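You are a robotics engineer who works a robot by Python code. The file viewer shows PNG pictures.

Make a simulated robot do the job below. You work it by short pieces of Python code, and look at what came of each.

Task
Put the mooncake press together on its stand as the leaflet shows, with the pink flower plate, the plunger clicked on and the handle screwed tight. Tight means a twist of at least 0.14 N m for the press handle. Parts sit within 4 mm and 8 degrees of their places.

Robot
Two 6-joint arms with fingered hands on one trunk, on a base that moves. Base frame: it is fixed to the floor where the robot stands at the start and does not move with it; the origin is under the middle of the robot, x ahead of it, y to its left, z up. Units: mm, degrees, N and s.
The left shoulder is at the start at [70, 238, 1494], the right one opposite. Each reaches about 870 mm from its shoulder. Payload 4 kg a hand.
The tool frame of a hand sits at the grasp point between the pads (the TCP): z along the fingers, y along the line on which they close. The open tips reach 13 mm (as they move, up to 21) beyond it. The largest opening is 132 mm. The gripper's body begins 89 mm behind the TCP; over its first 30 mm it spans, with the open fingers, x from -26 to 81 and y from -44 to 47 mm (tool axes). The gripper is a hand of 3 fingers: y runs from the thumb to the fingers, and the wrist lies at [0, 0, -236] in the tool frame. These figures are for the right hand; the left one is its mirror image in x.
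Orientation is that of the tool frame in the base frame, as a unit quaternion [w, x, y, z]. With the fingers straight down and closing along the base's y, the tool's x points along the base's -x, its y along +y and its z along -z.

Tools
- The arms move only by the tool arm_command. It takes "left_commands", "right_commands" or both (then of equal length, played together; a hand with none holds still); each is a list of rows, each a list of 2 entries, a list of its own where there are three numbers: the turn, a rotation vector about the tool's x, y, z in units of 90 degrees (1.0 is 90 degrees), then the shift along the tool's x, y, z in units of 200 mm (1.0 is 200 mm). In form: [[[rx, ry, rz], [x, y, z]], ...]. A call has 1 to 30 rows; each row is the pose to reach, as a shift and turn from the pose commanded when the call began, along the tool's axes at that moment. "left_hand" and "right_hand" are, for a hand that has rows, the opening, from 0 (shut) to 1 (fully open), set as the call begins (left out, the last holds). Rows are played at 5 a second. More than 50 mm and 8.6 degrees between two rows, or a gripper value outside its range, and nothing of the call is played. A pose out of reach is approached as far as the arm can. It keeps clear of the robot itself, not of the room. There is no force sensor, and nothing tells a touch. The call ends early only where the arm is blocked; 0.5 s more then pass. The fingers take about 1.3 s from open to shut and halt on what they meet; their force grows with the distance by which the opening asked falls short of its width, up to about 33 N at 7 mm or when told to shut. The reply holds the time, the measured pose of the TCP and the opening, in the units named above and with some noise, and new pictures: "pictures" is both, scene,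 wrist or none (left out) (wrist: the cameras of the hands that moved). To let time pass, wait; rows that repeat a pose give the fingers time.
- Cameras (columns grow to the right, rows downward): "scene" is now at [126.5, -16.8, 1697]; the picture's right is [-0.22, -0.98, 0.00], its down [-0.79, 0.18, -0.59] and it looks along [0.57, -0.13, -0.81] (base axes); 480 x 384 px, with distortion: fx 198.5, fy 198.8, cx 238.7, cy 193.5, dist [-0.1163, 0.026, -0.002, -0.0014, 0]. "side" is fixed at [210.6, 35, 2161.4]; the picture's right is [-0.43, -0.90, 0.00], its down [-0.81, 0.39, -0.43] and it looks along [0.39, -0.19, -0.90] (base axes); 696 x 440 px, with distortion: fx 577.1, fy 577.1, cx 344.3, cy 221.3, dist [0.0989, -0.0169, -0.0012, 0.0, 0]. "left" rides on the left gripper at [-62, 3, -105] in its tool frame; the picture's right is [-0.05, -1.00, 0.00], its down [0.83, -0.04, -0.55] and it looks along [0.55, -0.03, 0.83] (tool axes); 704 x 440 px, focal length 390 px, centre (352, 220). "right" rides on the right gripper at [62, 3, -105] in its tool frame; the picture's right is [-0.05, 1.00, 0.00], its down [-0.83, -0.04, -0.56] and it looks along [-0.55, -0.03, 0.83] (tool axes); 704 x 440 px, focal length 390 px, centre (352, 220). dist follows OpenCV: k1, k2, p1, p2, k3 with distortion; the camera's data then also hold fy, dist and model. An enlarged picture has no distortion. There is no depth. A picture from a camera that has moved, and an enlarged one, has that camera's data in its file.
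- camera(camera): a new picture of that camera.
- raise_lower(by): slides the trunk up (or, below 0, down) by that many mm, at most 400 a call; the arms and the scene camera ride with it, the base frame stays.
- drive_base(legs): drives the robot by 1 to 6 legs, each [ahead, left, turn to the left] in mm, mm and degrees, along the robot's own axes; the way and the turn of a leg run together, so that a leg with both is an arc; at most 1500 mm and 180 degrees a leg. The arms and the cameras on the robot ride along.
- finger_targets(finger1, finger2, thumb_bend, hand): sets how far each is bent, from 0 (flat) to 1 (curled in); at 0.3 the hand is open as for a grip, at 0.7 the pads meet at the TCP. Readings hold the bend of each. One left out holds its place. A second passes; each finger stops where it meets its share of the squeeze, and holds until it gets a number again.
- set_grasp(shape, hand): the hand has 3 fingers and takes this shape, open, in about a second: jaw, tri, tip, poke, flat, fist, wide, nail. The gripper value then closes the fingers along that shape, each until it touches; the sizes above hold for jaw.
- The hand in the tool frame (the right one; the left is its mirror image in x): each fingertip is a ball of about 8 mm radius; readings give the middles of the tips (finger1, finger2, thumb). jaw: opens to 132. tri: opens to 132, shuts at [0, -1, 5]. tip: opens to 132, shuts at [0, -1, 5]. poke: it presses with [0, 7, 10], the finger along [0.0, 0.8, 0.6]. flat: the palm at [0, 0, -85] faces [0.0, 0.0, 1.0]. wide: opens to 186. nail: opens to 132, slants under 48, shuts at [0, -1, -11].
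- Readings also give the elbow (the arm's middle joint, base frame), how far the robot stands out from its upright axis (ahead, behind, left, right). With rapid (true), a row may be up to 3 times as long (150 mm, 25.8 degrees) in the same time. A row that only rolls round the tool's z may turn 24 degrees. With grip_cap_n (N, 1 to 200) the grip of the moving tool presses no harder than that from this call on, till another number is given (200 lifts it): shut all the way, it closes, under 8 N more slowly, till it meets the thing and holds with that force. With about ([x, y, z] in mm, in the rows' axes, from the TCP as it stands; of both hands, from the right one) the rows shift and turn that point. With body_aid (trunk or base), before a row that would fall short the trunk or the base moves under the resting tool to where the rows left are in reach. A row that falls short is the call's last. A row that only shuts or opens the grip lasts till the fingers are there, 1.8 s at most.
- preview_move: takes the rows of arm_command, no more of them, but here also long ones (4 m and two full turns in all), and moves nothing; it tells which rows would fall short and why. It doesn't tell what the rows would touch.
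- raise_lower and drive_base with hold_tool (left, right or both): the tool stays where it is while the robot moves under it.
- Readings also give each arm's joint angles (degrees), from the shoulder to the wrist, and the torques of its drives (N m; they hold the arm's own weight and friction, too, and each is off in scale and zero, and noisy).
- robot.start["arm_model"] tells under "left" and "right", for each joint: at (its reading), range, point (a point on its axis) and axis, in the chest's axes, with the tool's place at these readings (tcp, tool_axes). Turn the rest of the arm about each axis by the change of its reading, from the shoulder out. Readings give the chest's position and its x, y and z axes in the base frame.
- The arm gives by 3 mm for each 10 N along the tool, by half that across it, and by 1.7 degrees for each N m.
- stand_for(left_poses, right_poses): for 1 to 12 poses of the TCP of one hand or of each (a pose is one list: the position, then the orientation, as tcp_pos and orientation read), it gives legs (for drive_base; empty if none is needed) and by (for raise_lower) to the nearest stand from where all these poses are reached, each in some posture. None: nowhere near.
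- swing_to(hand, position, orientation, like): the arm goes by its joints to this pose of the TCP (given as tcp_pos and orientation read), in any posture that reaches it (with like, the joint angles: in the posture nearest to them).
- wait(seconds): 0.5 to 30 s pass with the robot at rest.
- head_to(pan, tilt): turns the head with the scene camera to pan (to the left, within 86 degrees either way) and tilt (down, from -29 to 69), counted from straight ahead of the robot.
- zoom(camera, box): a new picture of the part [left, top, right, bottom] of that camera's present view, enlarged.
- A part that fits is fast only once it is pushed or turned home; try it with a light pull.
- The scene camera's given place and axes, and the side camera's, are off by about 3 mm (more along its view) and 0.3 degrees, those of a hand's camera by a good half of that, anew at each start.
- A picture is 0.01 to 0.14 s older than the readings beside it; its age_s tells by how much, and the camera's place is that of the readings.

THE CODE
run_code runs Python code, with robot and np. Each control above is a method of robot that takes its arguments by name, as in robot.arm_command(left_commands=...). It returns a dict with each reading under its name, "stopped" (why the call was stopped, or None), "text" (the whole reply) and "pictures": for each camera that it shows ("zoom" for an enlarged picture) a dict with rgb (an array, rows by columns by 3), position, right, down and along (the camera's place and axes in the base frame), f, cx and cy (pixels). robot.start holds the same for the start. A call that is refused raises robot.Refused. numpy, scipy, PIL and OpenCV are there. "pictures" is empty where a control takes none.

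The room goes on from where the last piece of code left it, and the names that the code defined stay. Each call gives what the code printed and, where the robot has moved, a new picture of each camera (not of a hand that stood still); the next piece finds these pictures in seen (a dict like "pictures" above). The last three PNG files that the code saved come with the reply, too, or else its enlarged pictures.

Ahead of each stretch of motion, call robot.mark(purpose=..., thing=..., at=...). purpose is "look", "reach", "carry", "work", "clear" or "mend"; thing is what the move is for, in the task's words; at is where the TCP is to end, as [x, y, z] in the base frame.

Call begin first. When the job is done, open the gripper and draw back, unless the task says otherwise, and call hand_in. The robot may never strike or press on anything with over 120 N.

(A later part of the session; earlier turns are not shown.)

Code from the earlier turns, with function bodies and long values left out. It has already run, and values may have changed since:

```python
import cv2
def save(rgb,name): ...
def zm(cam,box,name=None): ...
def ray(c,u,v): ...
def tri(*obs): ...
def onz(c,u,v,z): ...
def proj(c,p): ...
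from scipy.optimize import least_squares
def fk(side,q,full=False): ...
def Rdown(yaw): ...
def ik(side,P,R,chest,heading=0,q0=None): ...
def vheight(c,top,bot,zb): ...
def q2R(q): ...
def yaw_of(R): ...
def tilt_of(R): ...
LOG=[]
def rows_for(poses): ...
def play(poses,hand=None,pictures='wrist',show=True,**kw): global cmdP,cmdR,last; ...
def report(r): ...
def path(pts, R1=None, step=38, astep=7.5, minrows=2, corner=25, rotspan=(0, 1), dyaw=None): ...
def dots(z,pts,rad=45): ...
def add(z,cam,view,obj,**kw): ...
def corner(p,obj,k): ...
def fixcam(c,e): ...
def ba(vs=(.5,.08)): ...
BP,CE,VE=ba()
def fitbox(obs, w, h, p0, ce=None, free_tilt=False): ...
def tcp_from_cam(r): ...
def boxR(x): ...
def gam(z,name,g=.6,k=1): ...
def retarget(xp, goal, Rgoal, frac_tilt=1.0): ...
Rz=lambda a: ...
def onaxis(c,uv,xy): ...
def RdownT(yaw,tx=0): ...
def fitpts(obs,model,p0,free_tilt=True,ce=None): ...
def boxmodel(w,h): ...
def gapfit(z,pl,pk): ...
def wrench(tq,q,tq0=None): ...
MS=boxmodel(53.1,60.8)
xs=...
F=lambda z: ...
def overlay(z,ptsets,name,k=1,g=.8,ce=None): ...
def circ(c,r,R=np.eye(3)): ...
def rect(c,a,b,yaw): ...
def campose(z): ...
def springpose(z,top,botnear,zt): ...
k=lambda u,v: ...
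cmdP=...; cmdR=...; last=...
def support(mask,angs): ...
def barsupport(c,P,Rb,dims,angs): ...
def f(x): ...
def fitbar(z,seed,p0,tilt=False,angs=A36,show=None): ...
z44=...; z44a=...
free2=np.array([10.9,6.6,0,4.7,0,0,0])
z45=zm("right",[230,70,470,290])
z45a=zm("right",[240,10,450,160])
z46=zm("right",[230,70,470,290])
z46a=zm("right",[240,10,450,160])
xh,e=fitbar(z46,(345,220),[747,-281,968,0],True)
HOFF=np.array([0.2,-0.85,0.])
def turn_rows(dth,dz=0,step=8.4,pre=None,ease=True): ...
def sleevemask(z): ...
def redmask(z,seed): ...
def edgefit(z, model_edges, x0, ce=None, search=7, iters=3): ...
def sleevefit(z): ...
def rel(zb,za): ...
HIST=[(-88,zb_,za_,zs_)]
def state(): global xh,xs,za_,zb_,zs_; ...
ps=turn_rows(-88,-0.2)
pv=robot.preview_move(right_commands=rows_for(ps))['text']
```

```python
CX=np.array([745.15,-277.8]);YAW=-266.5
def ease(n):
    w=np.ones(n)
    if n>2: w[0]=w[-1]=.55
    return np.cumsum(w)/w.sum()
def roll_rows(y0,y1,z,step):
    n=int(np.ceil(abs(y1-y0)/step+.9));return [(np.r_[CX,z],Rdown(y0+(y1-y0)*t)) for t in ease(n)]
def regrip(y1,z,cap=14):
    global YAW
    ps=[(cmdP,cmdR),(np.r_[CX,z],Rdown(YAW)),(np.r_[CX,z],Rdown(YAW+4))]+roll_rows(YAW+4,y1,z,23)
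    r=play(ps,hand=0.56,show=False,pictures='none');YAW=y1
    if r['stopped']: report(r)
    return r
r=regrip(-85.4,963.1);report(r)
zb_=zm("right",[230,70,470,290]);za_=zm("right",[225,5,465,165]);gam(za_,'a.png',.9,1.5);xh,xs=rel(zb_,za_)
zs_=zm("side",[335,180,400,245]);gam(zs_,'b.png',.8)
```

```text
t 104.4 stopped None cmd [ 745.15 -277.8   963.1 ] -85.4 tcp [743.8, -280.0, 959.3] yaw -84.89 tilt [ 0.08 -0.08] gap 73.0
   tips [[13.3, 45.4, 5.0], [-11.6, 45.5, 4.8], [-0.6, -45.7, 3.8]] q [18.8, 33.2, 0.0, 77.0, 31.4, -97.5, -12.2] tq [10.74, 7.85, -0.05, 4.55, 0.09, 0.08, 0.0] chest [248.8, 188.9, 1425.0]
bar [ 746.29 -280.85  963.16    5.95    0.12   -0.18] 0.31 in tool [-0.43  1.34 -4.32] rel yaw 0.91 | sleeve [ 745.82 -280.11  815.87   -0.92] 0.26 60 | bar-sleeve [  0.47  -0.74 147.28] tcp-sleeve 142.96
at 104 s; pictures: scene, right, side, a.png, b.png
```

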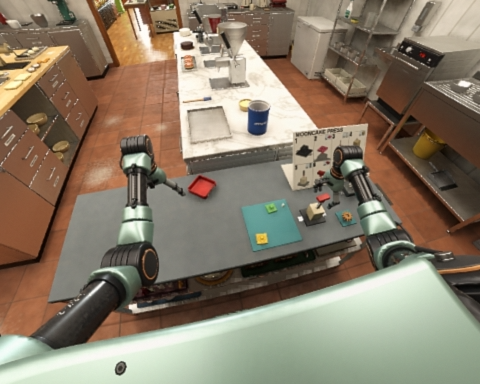

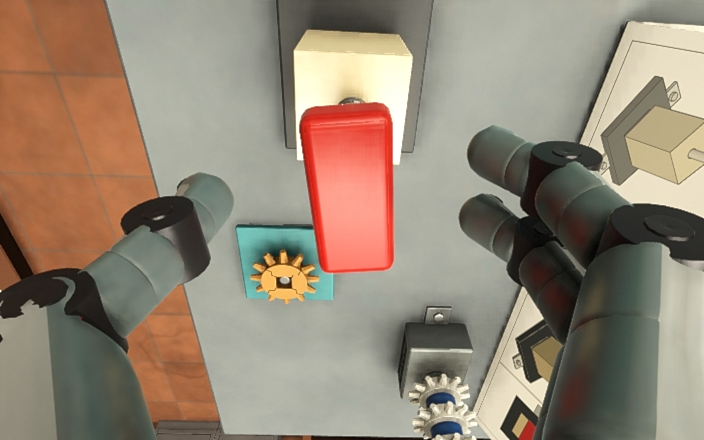

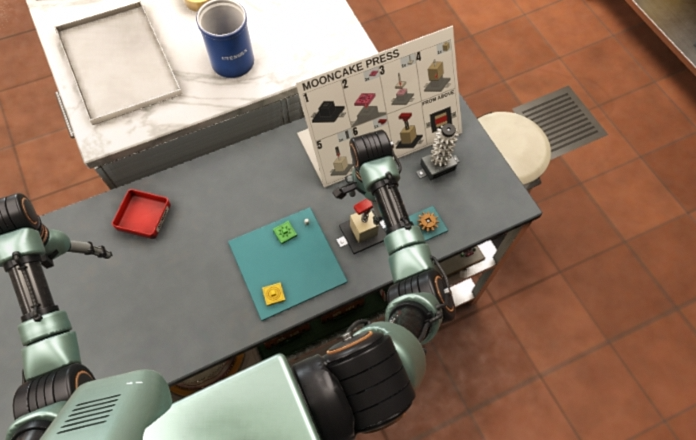

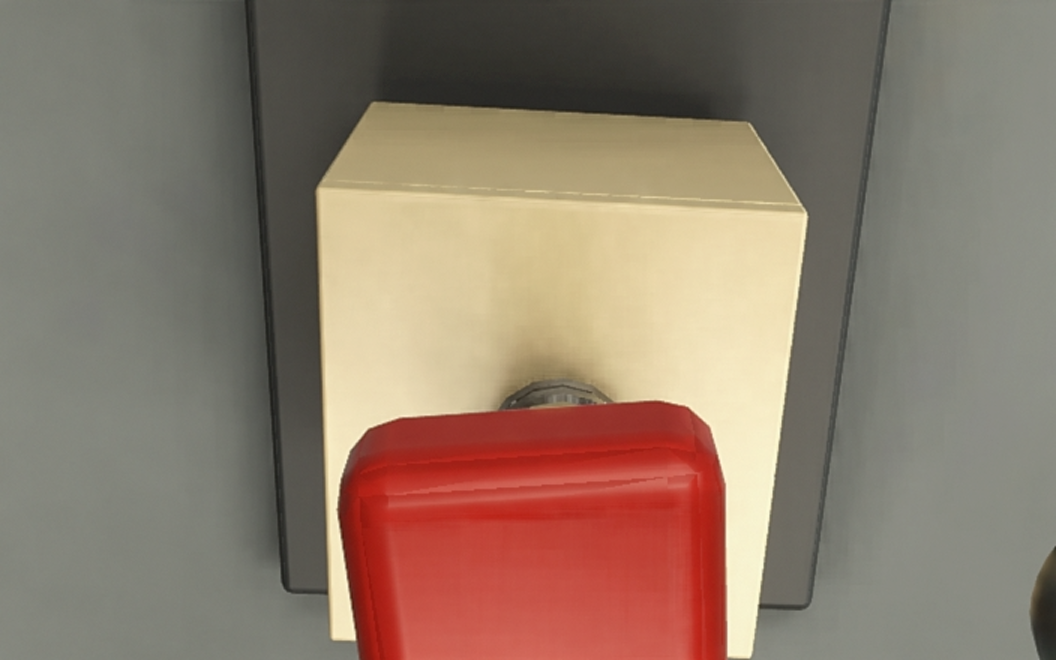

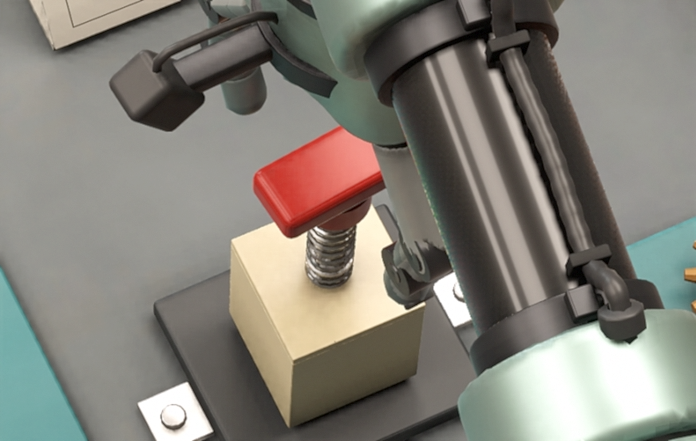

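```python
CX=CX+[0.8,-0.3];ZS=963.1
def close(cap):
    r=play([(np.r_[CX,ZS],Rdown(YAW))],show=False,pictures='none') if np.linalg.norm(cmdP-np.r_[CX,ZS])>1.5 else None
    return play([(np.r_[CX,ZS],Rdown(YAW))]*5,hand=0,grip_cap_n=cap,show=False,pictures='none')
def stroke(y1,dz,step=14):
    global YAW,ZS
    n=int(np.ceil(abs(y1-YAW)/step+.9));u=ease(n)
    ps=[(np.r_[CX,ZS+dz],Rdown(YAW+(y1-YAW)*t)) for t in u]
    r=play(ps,show=False);YAW=y1;ZS+=dz;return r
def quick():
    global zb_,za_,xh,xs
    zb_=zm("right",[230,70,470,290]);za_=zm("right",[225,5,465,165]);xh,xs=rel(zb_,za_)
    L=LOG[-1];print('   yaw cmd',YAW,'gap',last['right_finger_gap'],'J7',L['q'][6],'tq',L['tq'],'F',wrench(L['tq'],L['q'],free2),last['stopped'])
    return (xh[3]-yaw_of(campose(zb_)[1])-90+180)%360-180
r=close(9);print(r['right_finger_gap'],r['right_fingertips'])
r=stroke(-176,-0.8);lag=quick()
if lag<4 and LOG[-1]['tq'][6]<.16:
    r=stroke(-266.5,-0.3);lag=quick()
gam(za_,'a.png',.9,1.5);zs_=zm("side",[335,180,400,245]);gam(zs_,'b.png',.8)
```

```text
21.4 [[12.5, 18.6, 5.6], [-11.3, 19.6, 5.1], [-0.4, -19.5, 3.7]]
bar [ 747.21 -280.16  964.59  -83.27    0.85   -0.85] 0.34 in tool [ 1.1   0.08 -5.72] rel yaw 2.40 | sleeve [ 745.99 -278.83  817.53   -3.08] 0.29 60 | bar-sleeve [  1.22  -1.33 147.07] tcp-sleeve 141.35
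   yaw cmd -176 gap 21.3 J7 78.2 tq [11.18  8.53 -0.39  4.29 -0.08  0.39  0.14] F [-0.67  3.09  0.06] None
bar [ 746.22 -278.93  963.31  185.82   -0.22   -0.64] 0.42 in tool [ 1.11 -0.16 -5.71] rel yaw 2.17 | sleeve [ 747.1  -276.89  816.6    -2.7 ] 0.37 60 | bar-sleeve [ -0.88  -2.04 146.71] tcp-sleeve 141.01
   yaw cmd -266.5 gap 21.8 J7 168.9 tq [ 9.84  8.37  0.26  4.68 -0.15 -0.14  0.09] F [ 2.53  1.91 -1.16] None
at 112 s; pictures: scene, right, side, a.png, b.png
```

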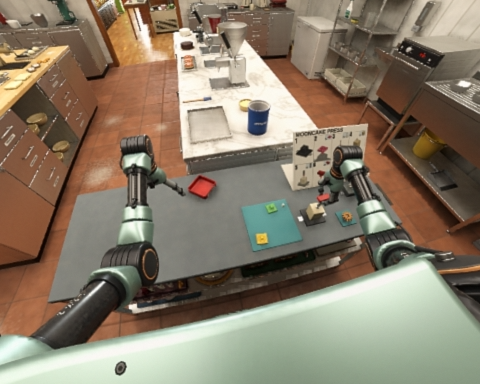

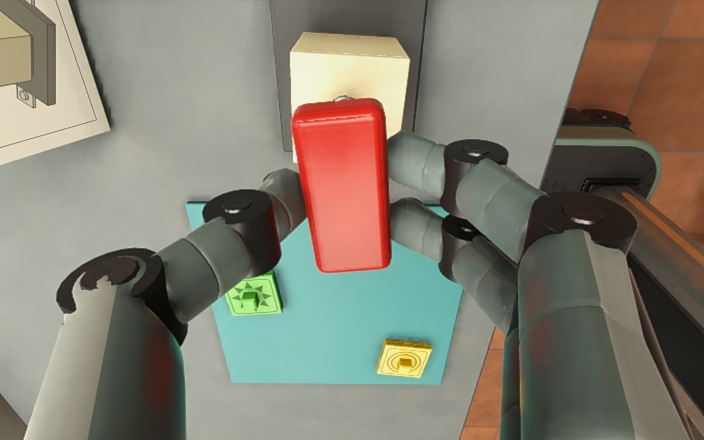

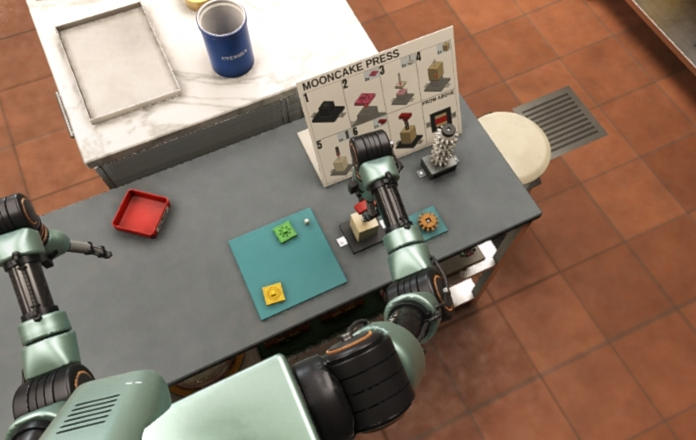

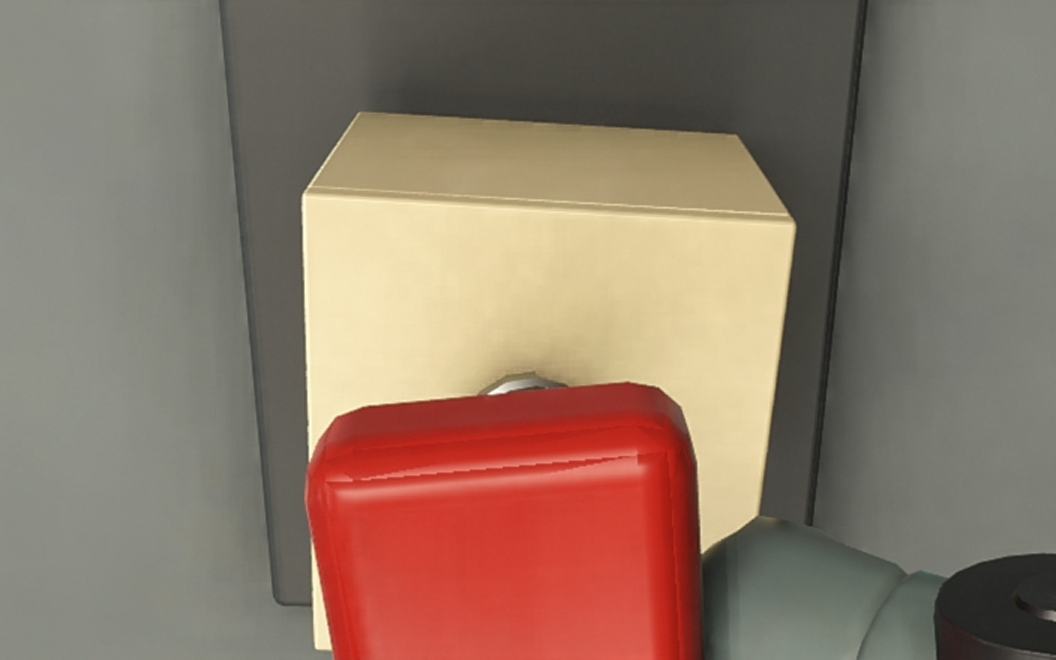

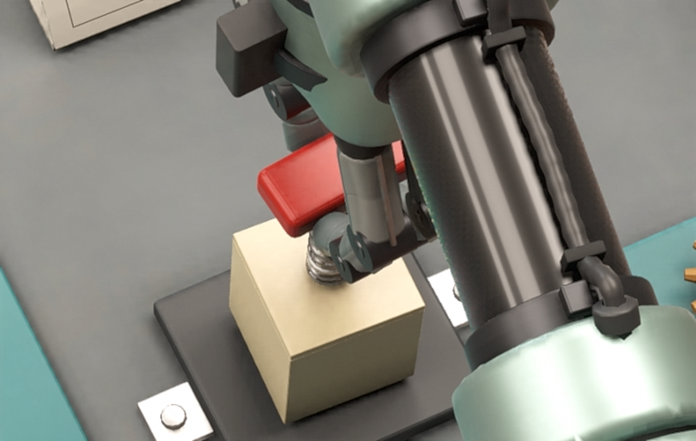

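```python
CX=CX+[0.3,0.6]
def grip_and_turn(y1,cap=9,push=-3.0,step=14,hold=5):
    global YAW,ZS
    n=int(np.ceil(abs(y1-YAW)/step+.9));u=ease(n)
    ps=[(np.r_[CX,ZS],Rdown(YAW))]*(hold-1)+[(np.r_[CX,ZS+push*.4],Rdown(YAW)),(np.r_[CX,ZS+push],Rdown(YAW))]+[(np.r_[CX,ZS+push],Rdown(YAW+(y1-YAW)*t)) for t in u]
    r=play(ps,hand=0,grip_cap_n=cap,show=False);YAW=y1;ZS+=push;return r
ZS=962.5
r=regrip(-85.4,ZS);print('open:');quick()
r=grip_and_turn(-176);lag=quick()
if lag<4.2 and LOG[-1]['tq'][6]<.2:
    r=stroke(-266.5,-0.4);lag=quick()
gam(za_,'a.png',.9,1.5);zs_=zm("side",[335,180,400,245]);gam(zs_,'b.png',.8)
```

```text
open:
bar [ 745.51 -279.64  961.37    5.93   -0.33   -0.07] 0.35 in tool [-0.72  0.32 -4.04] rel yaw 0.71 | sleeve [ 745.34 -279.57  814.96   -2.59] 0.28 60 | bar-sleeve [  0.16  -0.07 146.41] tcp-sleeve 142.37
   yaw cmd -85.4 gap 74.8 J7 -12.8 tq [10.87  7.5   0.09  3.99  0.05  0.07 -0.05] F [-0.26  1.69  0.75] None
bar [ 744.75 -280.09  963.12  -83.48    0.51   -1.72] 0.42 in tool [ 0.21  0.45 -6.69] rel yaw 1.95 | sleeve [ 744.66 -279.56  816.26   -3.37] 0.37 60 | bar-sleeve [  0.09  -0.53 146.85] tcp-sleeve 140.16
   yaw cmd -176 gap 22.3 J7 77.7 tq [ 9.15  7.18 -0.11  3.21 -0.1   0.28  0.06] F [-0.37  2.41  4.38] None
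bar [ 746.5  -277.81  962.35  185.95   -0.97    0.45] 0.48 in tool [ 0.02  0.31 -6.3 ] rel yaw 1.98 | sleeve [ 746.49 -277.45  816.03   -3.26] 0.19 60 | bar-sleeve [  0.01  -0.36 146.32] tcp-sleeve 140.02
   yaw cmd -266.5 gap 21.8 J7 168.3 tq [ 8.71  6.94 -0.33  2.97 -0.25  0.23  0.03] F [-0.31  2.42  5.34] None
at 123 s; pictures: scene, side, a.png, b.png
```

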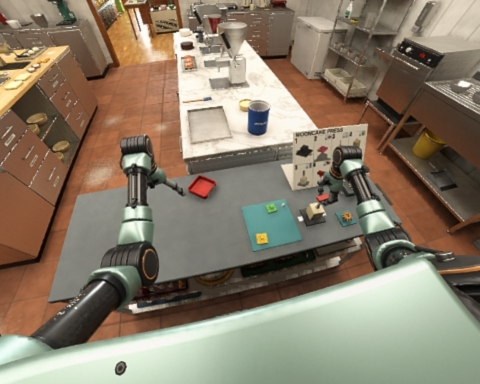

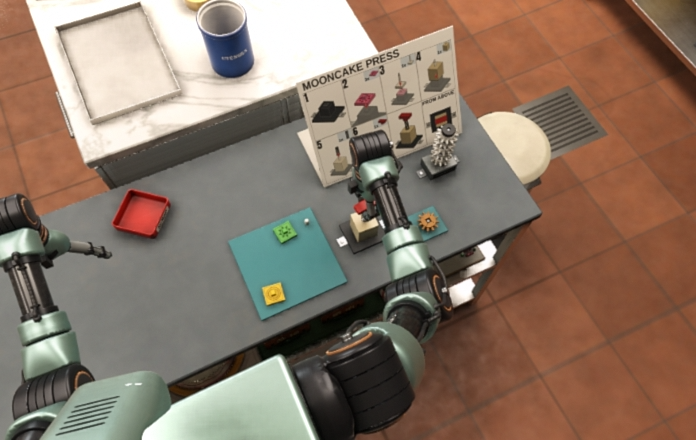

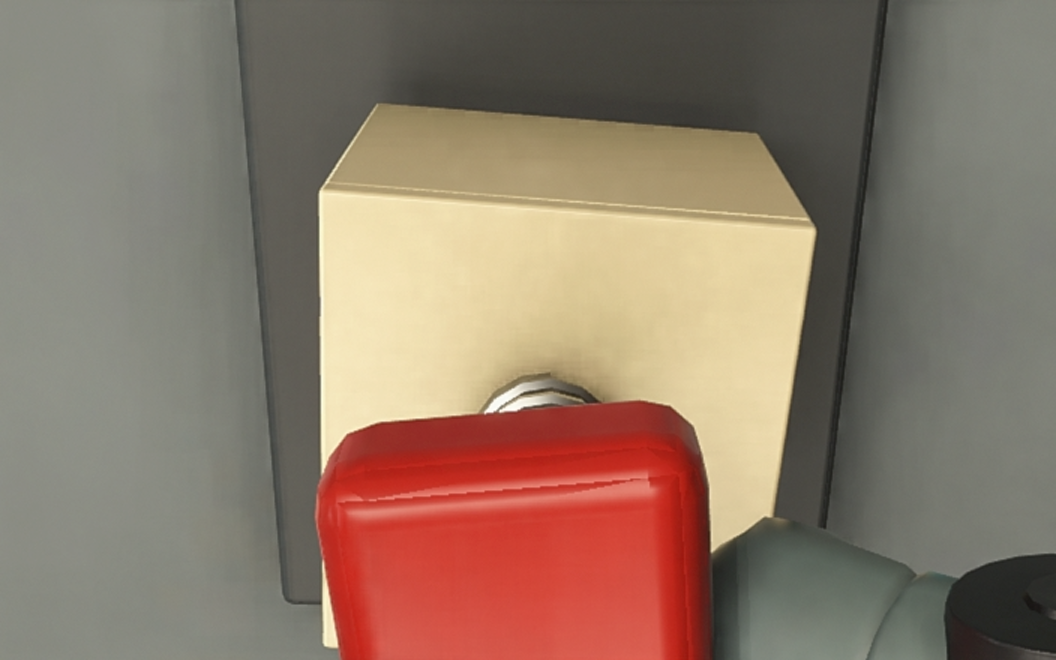

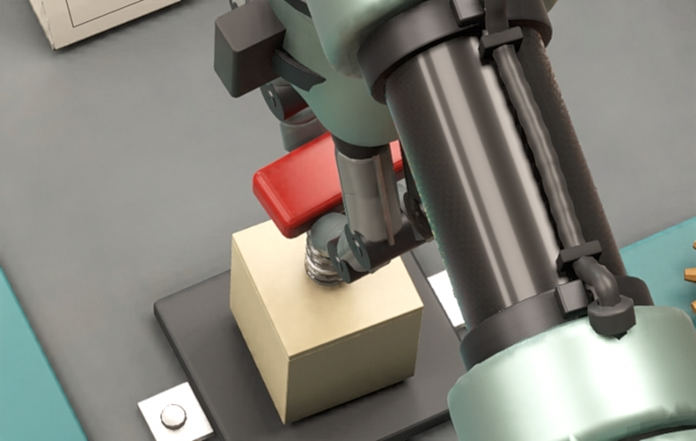

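```python
def halfturn(z):
    global ZS
    ZS=z
    r=regrip(-85.4,ZS);print('open:');quick()
    r=grip_and_turn(-176,push=-2.8);lag=quick()
    if lag<3.6 and LOG[-1]['tq'][6]<.2 and not r['stopped']:
        r=stroke(-266.5,-0.4);lag=quick()
    gam(za_,'a.png',.9,1.5);zs_=zm("side",[335,180,400,245]);gam(zs_,'b.png',.8)
    return lag
halfturn(961.9)
```

```text
open:
bar [ 746.36 -278.88  962.64    5.93   -0.26   -0.02] 0.33 in tool [ 0.04  0.58 -4.53] rel yaw 0.86 | sleeve [ 746.19 -278.7   816.82   -3.26] 0.26 60 | bar-sleeve [  0.17  -0.18 145.82] tcp-sleeve 141.29
   yaw cmd -85.4 gap 73.5 J7 -12.7 tq [10.38  7.48 -0.1   5.09  0.05 -0.04  0.03] F [ 1.63  0.51 -1.37] None
bar [ 746.25 -279.39  963.81  -83.71    0.52   -1.59] 0.35 in tool [-0.07  0.25 -6.92] rel yaw 1.57 | sleeve [ 745.79 -278.8   817.6    -3.39] 0.25 60 | bar-sleeve [  0.45  -0.59 146.22] tcp-sleeve 139.30
   yaw cmd -176 gap 22.2 J7 77.4 tq [10.7   7.77  0.36  3.49 -0.12  0.3  -0.01] F [-1.25  2.88  2.4 ] None
bar [ 745.92 -277.44  961.69  185.4    -0.81    0.34] 0.41 in tool [-0.15  0.07 -6.49] rel yaw 1.69 | sleeve [ 746.24 -276.75  816.07   -3.27] 0.16 60 | bar-sleeve [ -0.32  -0.69 145.62] tcp-sleeve 139.12
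   yaw cmd -266.5 gap 22.2 J7 168.6 tq [ 9.19  7.63 -0.1   3.69 -0.19 -0.11  0.06] F [1.55 2.05 1.96] None
at 134 s; pictures: scene, side, a.png, b.png
```

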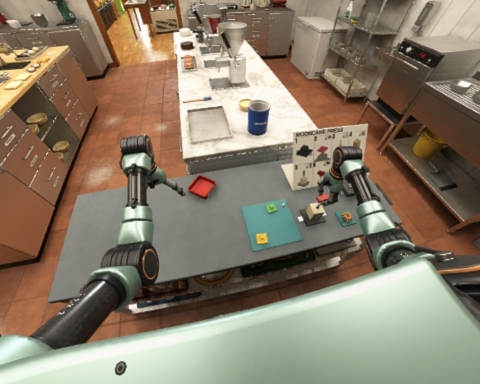

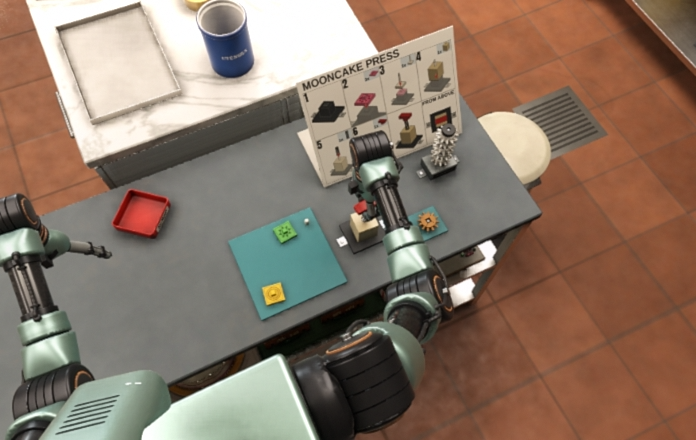

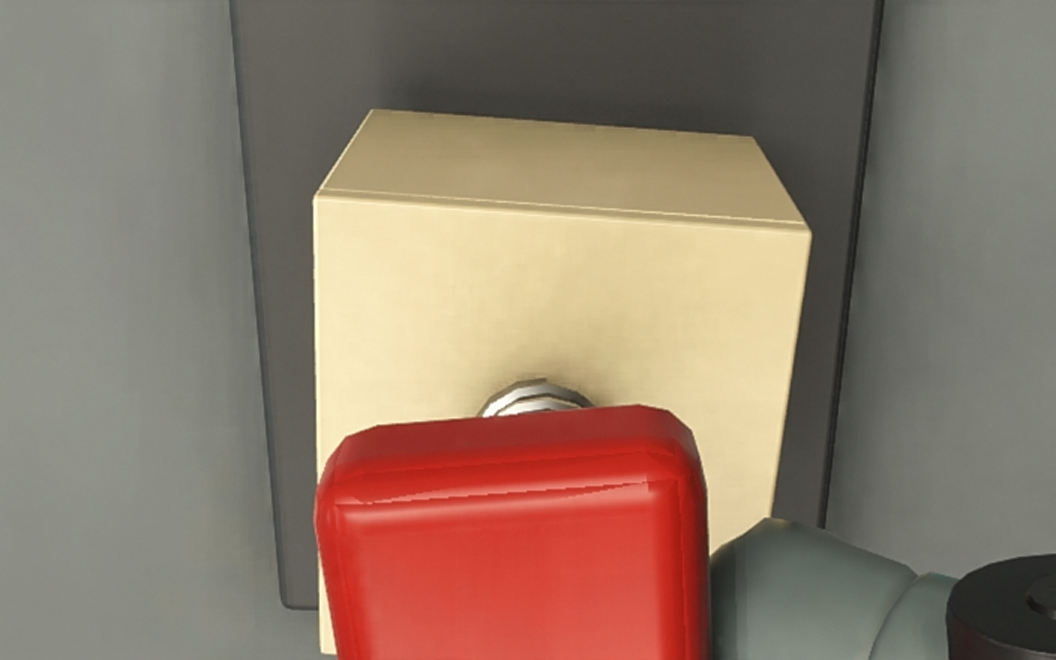

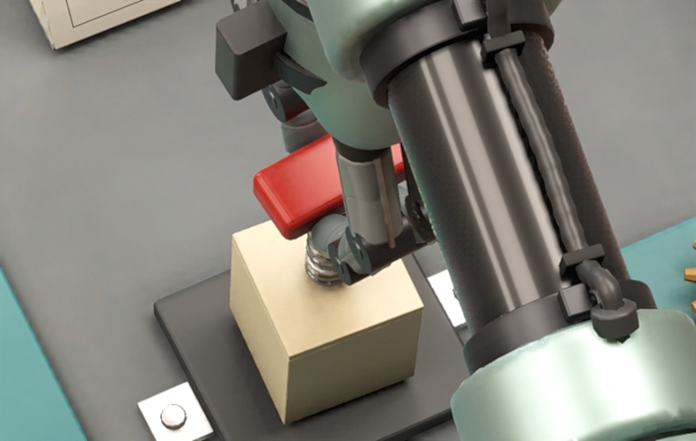

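```python
lag=halfturn(961.3)
if lag<3.2 and YAW<-260: lag=halfturn(960.7)
```

```text
open:
bar [ 746.4  -279.17  962.31    5.67   -0.02    0.04] 0.28 in tool [ 0.16  0.03 -4.99] rel yaw 0.58 | sleeve [ 746.07 -279.23  816.92   -3.  ] 0.32 60 | bar-sleeve [  0.33   0.06 145.39] tcp-sleeve 140.40
   yaw cmd -85.4 gap 73.1 J7 -12.9 tq [11.08  7.54 -0.19  4.45  0.05 -0.01  0.04] F [ 0.28  1.21 -0.54] None
bar [ 746.45 -279.26  962.63  -84.42    0.83   -0.37] 0.28 in tool [-0.07  1.12 -5.93] rel yaw 1.14 | sleeve [ 746.44 -278.2   817.74   -3.22] 0.29 60 | bar-sleeve [  0.01  -1.06 144.89] tcp-sleeve 138.97
   yaw cmd -176 gap 21.1 J7 77.9 tq [10.19  7.31  0.16  3.61 -0.14  0.19  0.08] F [-0.63  2.13  2.61] None
bar [ 746.35 -278.34  961.76  184.99    0.72   -0.3 ] 0.36 in tool [-0.13  0.93 -5.68] rel yaw 1.17 | sleeve [ 747.   -277.28  817.61   -3.13] 0.25 60 | bar-sleeve [ -0.65  -1.05 144.15] tcp-sleeve 138.47
   yaw cmd -266.5 gap 21.6 J7 168.4 tq [ 8.61  7.13  0.34  3.48 -0.34 -0.35  0.09] F [2.19 1.51 2.65] None
open:
bar [ 746.12 -281.68  960.37    5.38   -0.22   -0.12] 0.25 in tool [ 0.28  0.38 -5.33] rel yaw 0.15 | sleeve [ 745.98 -281.73  815.75   -2.75] 0.29 60 | bar-sleeve [  0.14   0.05 144.63] tcp-sleeve 139.30
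   yaw cmd -85.4 gap 73.1 J7 -13.0 tq [10.88  7.16  0.17  4.26 -0.02 -0.1  -0.01] F [0.26 0.91 0.1 ] None
bar [ 746.6  -279.9   960.36  -84.71    0.91   -0.02] 0.33 in tool [ 0.07  1.04 -6.29] rel yaw 0.85 | sleeve [ 746.24 -279.01  816.25   -3.06] 0.25 60 | bar-sleeve [  0.36  -0.9  144.11] tcp-sleeve 137.83
   yaw cmd -176 gap 21.4 J7 77.7 tq [ 9.64  8.12  0.06  4.05 -0.09  0.35  0.07] F [0.41 2.77 1.79] None
code74:11: RuntimeWarning: invalid value encountered in arcsin
  s=Q[:,0]*np.cos(a)+Q[:,1]*np.sin(a);th=np.arctan2(s,Q[:,2])+np.arcsin(rr/np.hypot(s,Q[:,2]))
bar [ 746.64 -278.33  960.64  188.53   -0.81   -0.61] 0.48 in tool [-0.    0.67 -6.81] rel yaw 4.29 | sleeve [ 747.41 -277.51  816.28   -3.47] 0.21 60 | bar-sleeve [ -0.77  -0.81 144.36] tcp-sleeve 137.56
   yaw cmd -266.5 gap 21.4 J7 167.8 tq [ 8.56  8.29 -0.08  3.36 -0.34 -0.23  0.23] F [2.53 3.04 2.19] None
at 156 s; pictures: scene, side, a.png, b.png
```

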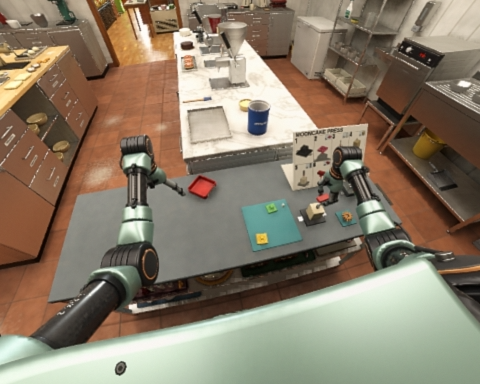

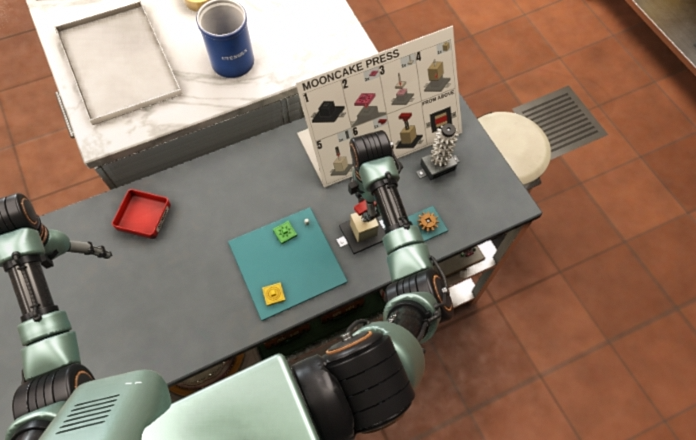

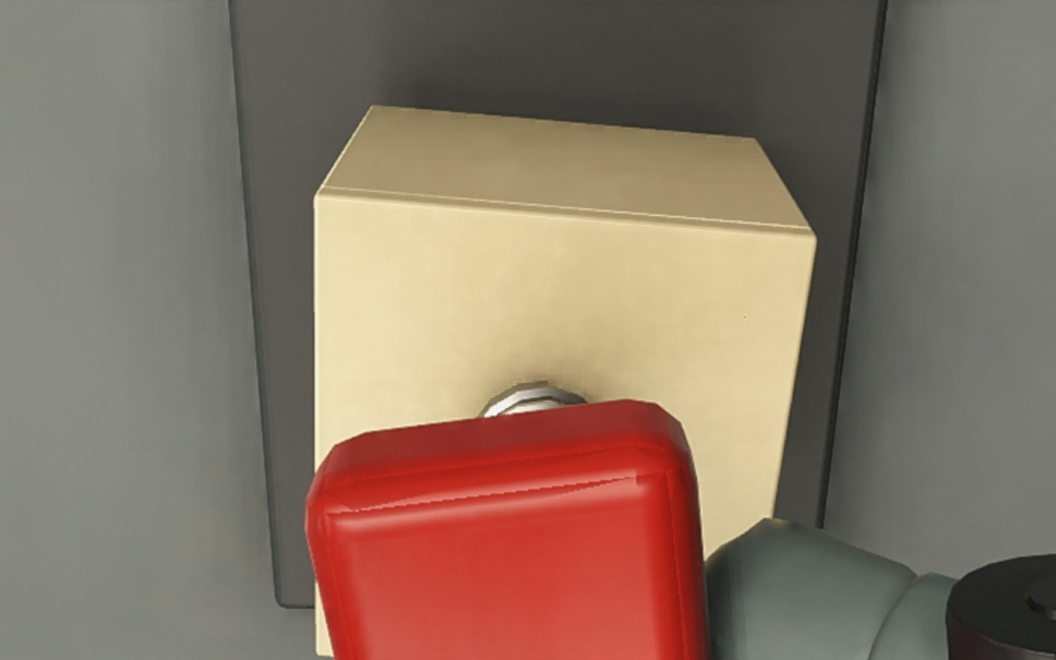

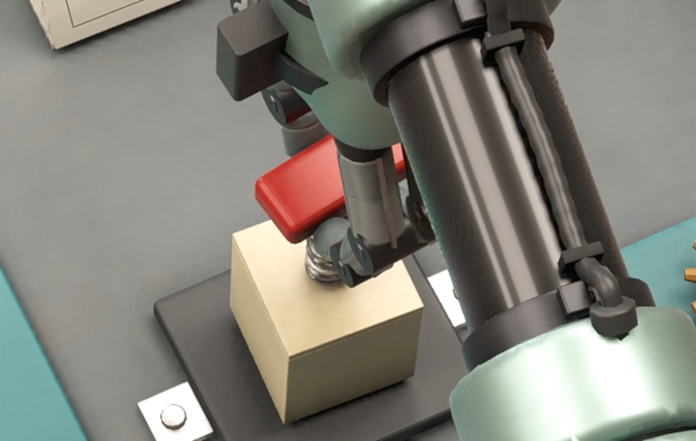

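```python
def j7(n=5):
    T=[]
    for i in range(n):
        r=robot.wait(seconds=0.5);T.append(r['right_joint torques'])
    T=np.array(T);print('J7',T[:,6],'mean %.3f'%T[:,6].mean(),'all',T.mean(0),'q7',r['right_joint angles'][6]);return T[:,6].mean()
j7(4)
z0=[L['tq'][6] for L in LOG[:36]];print('unloaded J7',np.mean(z0),np.std(z0))
quick()
print(robot.preview_move(right_commands=rows_for([(cmdP,Rdown(-269.5))]))['text'])
```

```text
J7 [0.18 0.2  0.14 0.21] mean 0.182 all [ 8.84  8.02  0.13  3.21 -0.42 -0.3   0.18] q7 168.2
unloaded J7 -0.008055555555555557 0.04182101043232034
bar [ 745.54 -278.53  961.11  188.61   -0.68   -0.66] 0.47 in tool [ 0.07  0.6  -6.74] rel yaw 4.45 | sleeve [ 746.22 -277.79  816.75   -3.24] 0.19 60 | bar-sleeve [ -0.68  -0.74 144.35] tcp-sleeve 137.61
   yaw cmd -266.5 gap 21.4 J7 167.8 tq [ 8.56  8.29 -0.08  3.36 -0.34 -0.23  0.23] F [2.53 3.04 2.19] None
every row is in reach
right fingertips at the last pose, as now bent (base frame): [[728.0, -292.0, 948.0], [726.0, -268.0, 948.0], [765.0, -279.0, 949.0]]
at 158 s; pictures: scene, side, 353_zoom.png, 354_zoom.png
```

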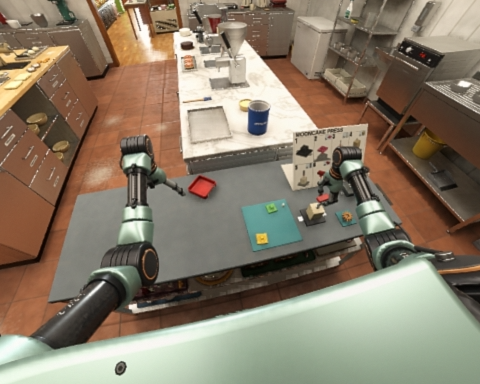

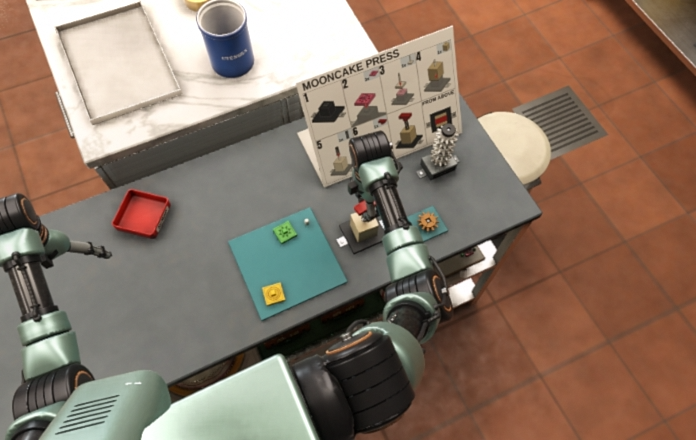

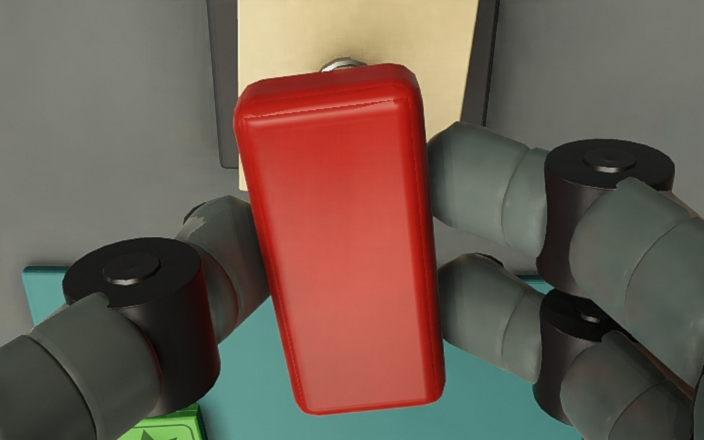

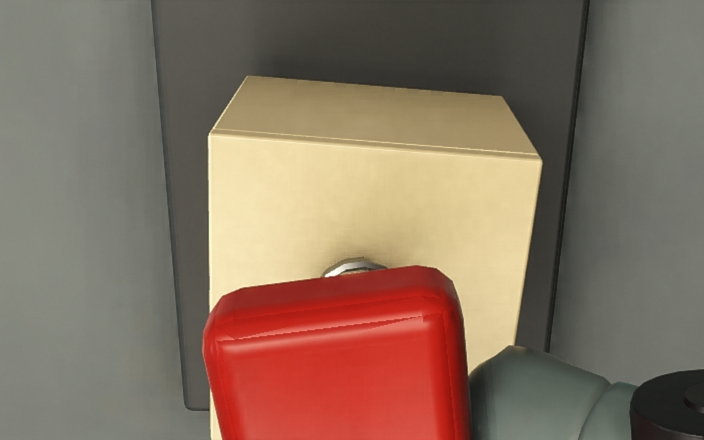

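```python
ps=[(cmdP,Rdown(y)) for y in (-266.5,-267,-268,-269,-269.5)]
r=play(ps,hand=0,grip_cap_n=18);YAW=-269.5
j7(4);quick();gam(za_,'a.png',.9,1.5);zs_=zm("side",[335,180,400,245]);gam(zs_,'b.png',.8)
```

```text
t 158.9 stopped None cmd [ 746.25 -277.5   957.5 ] 90.5 tcp [748.6, -280.2, 954.4] yaw 91.21 tilt [-0.09  0.4 ] gap 20.9
   tips [[11.9, 18.7, 5.2], [-11.8, 19.9, 5.0], [0.5, -17.9, 4.2]] q [19.8, 32.6, 0.0, 74.9, 31.1, -96.9, 170.7] tq [10.07, 7.52, 0.11, 3.4, -0.45, -0.22, 0.22] chest [248.1, 188.5, 1424.1]
J7 [0.21 0.24 0.24 0.23] mean 0.230 all [ 9.44  7.82  0.12  3.52 -0.38 -0.12  0.23] q7 170.7
bar [ 747.14 -278.74  959.71  185.9    -0.52   -0.31] 0.45 in tool [-0.    0.61 -6.74] rel yaw 4.59 | sleeve [ 747.36 -277.96  815.52   -3.26] 0.2 60 | bar-sleeve [ -0.21  -0.78 144.19] tcp-sleeve 137.45
   yaw cmd -269.5 gap 20.9 J7 170.7 tq [10.07  7.52  0.11  3.4  -0.45 -0.22  0.22] F [0.5  2.28 1.98] None
at 161 s; pictures: scene, side, a.png, b.png
```

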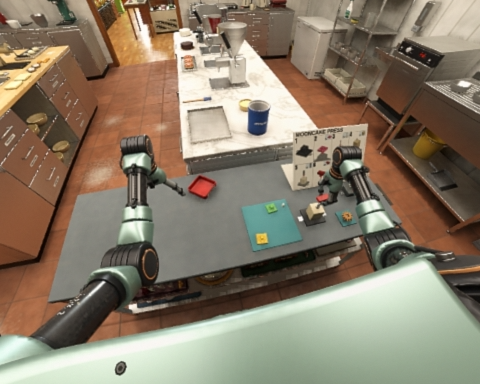

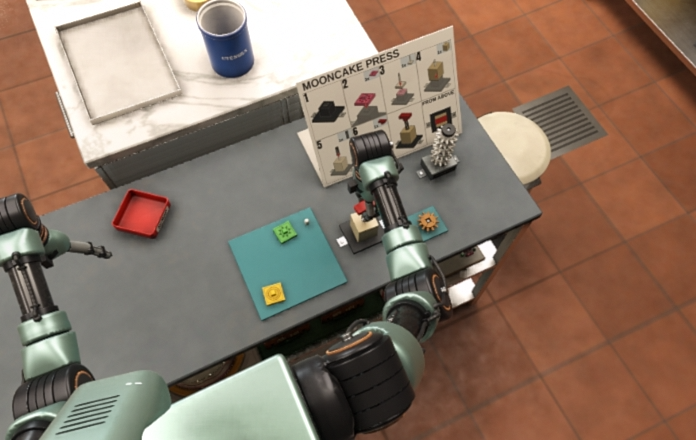

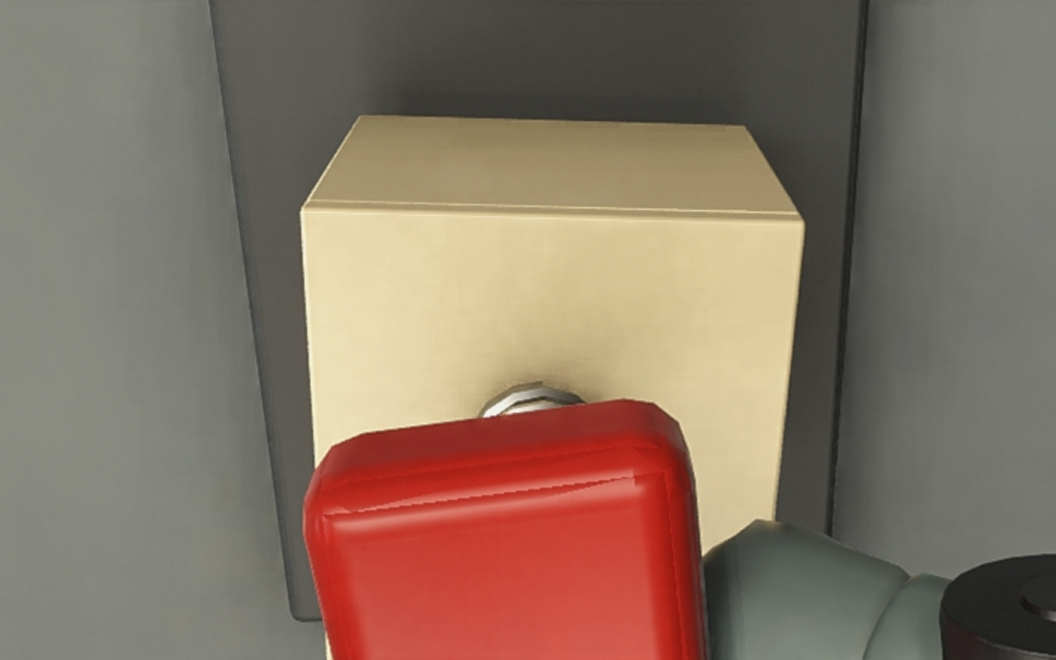

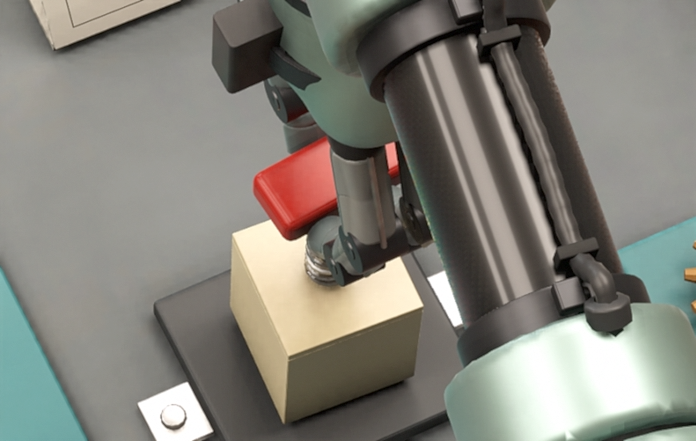

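```python
ZS=959.9
r=regrip(-85.2,ZS);print('open:');quick()
r=grip_and_turn(-92.5,cap=20,push=-3.0,step=2.5);report(r)
j7(3);quick();gam(za_,'a.png',.9,1.5);zs_=zm("side",[335,180,400,245]);gam(zs_,'b.png',.8)
```

```text
open:
bar [ 745.16 -279.53  960.55    6.01    0.12   -0.05] 0.31 in tool [-0.45  0.43 -4.24] rel yaw 0.62 | sleeve [ 745.03 -279.36  816.37   -3.3 ] 0.29 60 | bar-sleeve [  0.14  -0.17 144.17] tcp-sleeve 139.94
   yaw cmd -85.2 gap 73.5 J7 -12.9 tq [11.11  7.99 -0.02  4.79  0.11 -0.06  0.  ] F [ 1.09  1.28 -1.83] None
t 169.2 stopped None cmd [ 746.25 -277.5   956.9 ] -92.5 tcp [747.6, -279.6, 956.4] yaw -91.62 tilt [0.08 0.08] gap 21.4
   tips [[11.5, 17.2, 4.8], [-12.0, 19.5, 4.7], [-0.7, -18.0, 3.6]] q [19.4, 32.7, 0.0, 75.6, 30.9, -96.9, -6.2] tq [9.86, 6.1, -0.21, 4.1, 0.12, 0.33, 0.25] chest [248.5, 189.4, 1423.8]
J7 [0.26 0.24 0.25] mean 0.250 all [10.18  6.54  0.02  4.01  0.17  0.3   0.25] q7 -6.2
bar [ 746.85 -279.52  959.86    2.44    0.9    -0.41] 0.49 in tool [ 0.2   0.19 -5.63] rel yaw 4.01 | sleeve [ 746.57 -279.46  815.33   -3.37] 0.37 60 | bar-sleeve [  0.29  -0.06 144.54] tcp-sleeve 138.91
   yaw cmd -92.5 gap 21.4 J7 -6.2 tq [ 9.86  6.1  -0.21  4.1   0.12  0.33  0.25] F [-0.89  0.3   3.13] None
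at 171 s; pictures: scene, right, side, a.png, b.png
```

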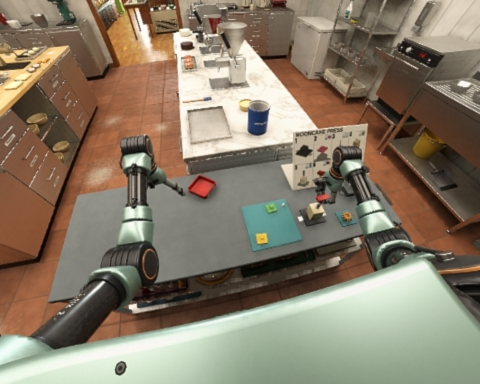

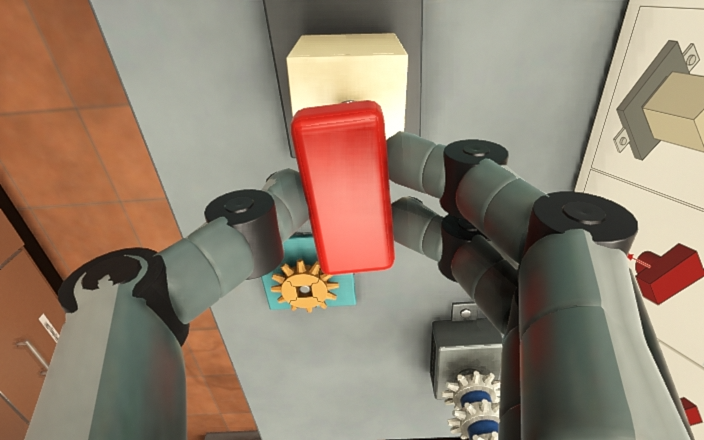

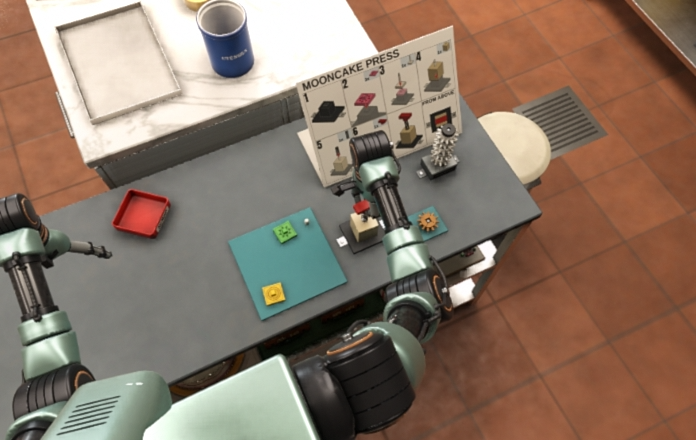

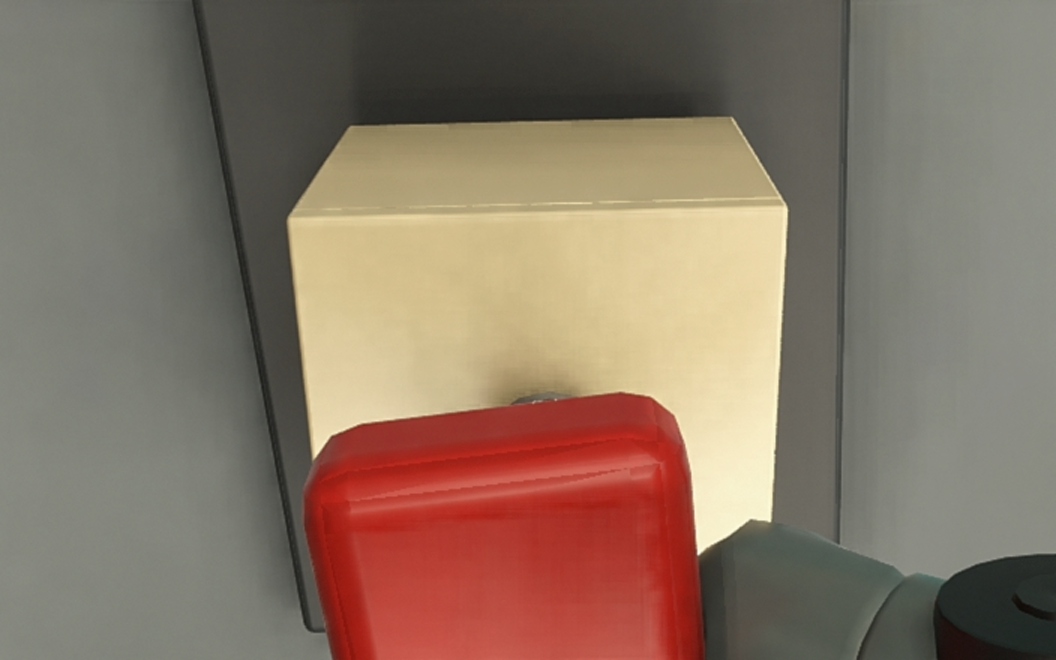

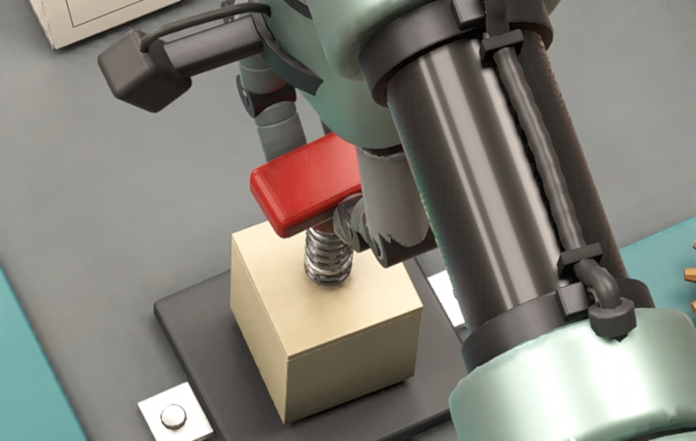

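```python
r=stroke(-96.0,0,step=2);report(r)
j7(3);quick();gam(za_,'a.png',.9,1.5);zs_=zm("side",[335,180,400,245]);gam(zs_,'b.png',.8)
```

```text
t 171.5 stopped None cmd [ 746.25 -277.5   956.9 ] -96.0 tcp [747.3, -279.7, 956.2] yaw -95.11 tilt [0. 0.] gap 21.4
   tips [[11.5, 17.2, 4.8], [-12.7, 19.8, 5.4], [-0.7, -18.0, 3.6]] q [19.6, 32.6, 0.0, 75.4, 30.8, -97.1, -2.7] tq [9.03, 6.5, -0.01, 3.12, -0.18, -0.01, 0.32] chest [248.6, 189.7, 1423.8]
J7 [0.3  0.27 0.26] mean 0.277 all [ 8.89  6.87  0.31  3.38 -0.02 -0.    0.28] q7 -2.7
bar [ 746.2  -279.2   961.2    -0.89    0.98   -0.62] 0.55 in tool [ 0.24  0.17 -5.88] rel yaw 4.25 | sleeve [ 746.12 -279.16  816.54   -3.17] 0.41 60 | bar-sleeve [  0.08  -0.05 144.66] tcp-sleeve 138.79
   yaw cmd -96.0 gap 21.4 J7 -2.7 tq [ 9.03  6.5  -0.01  3.12 -0.18 -0.01  0.32] F [0.06 1.44 4.48] None
at 173 s; pictures: scene, right, side, a.png, b.png
```

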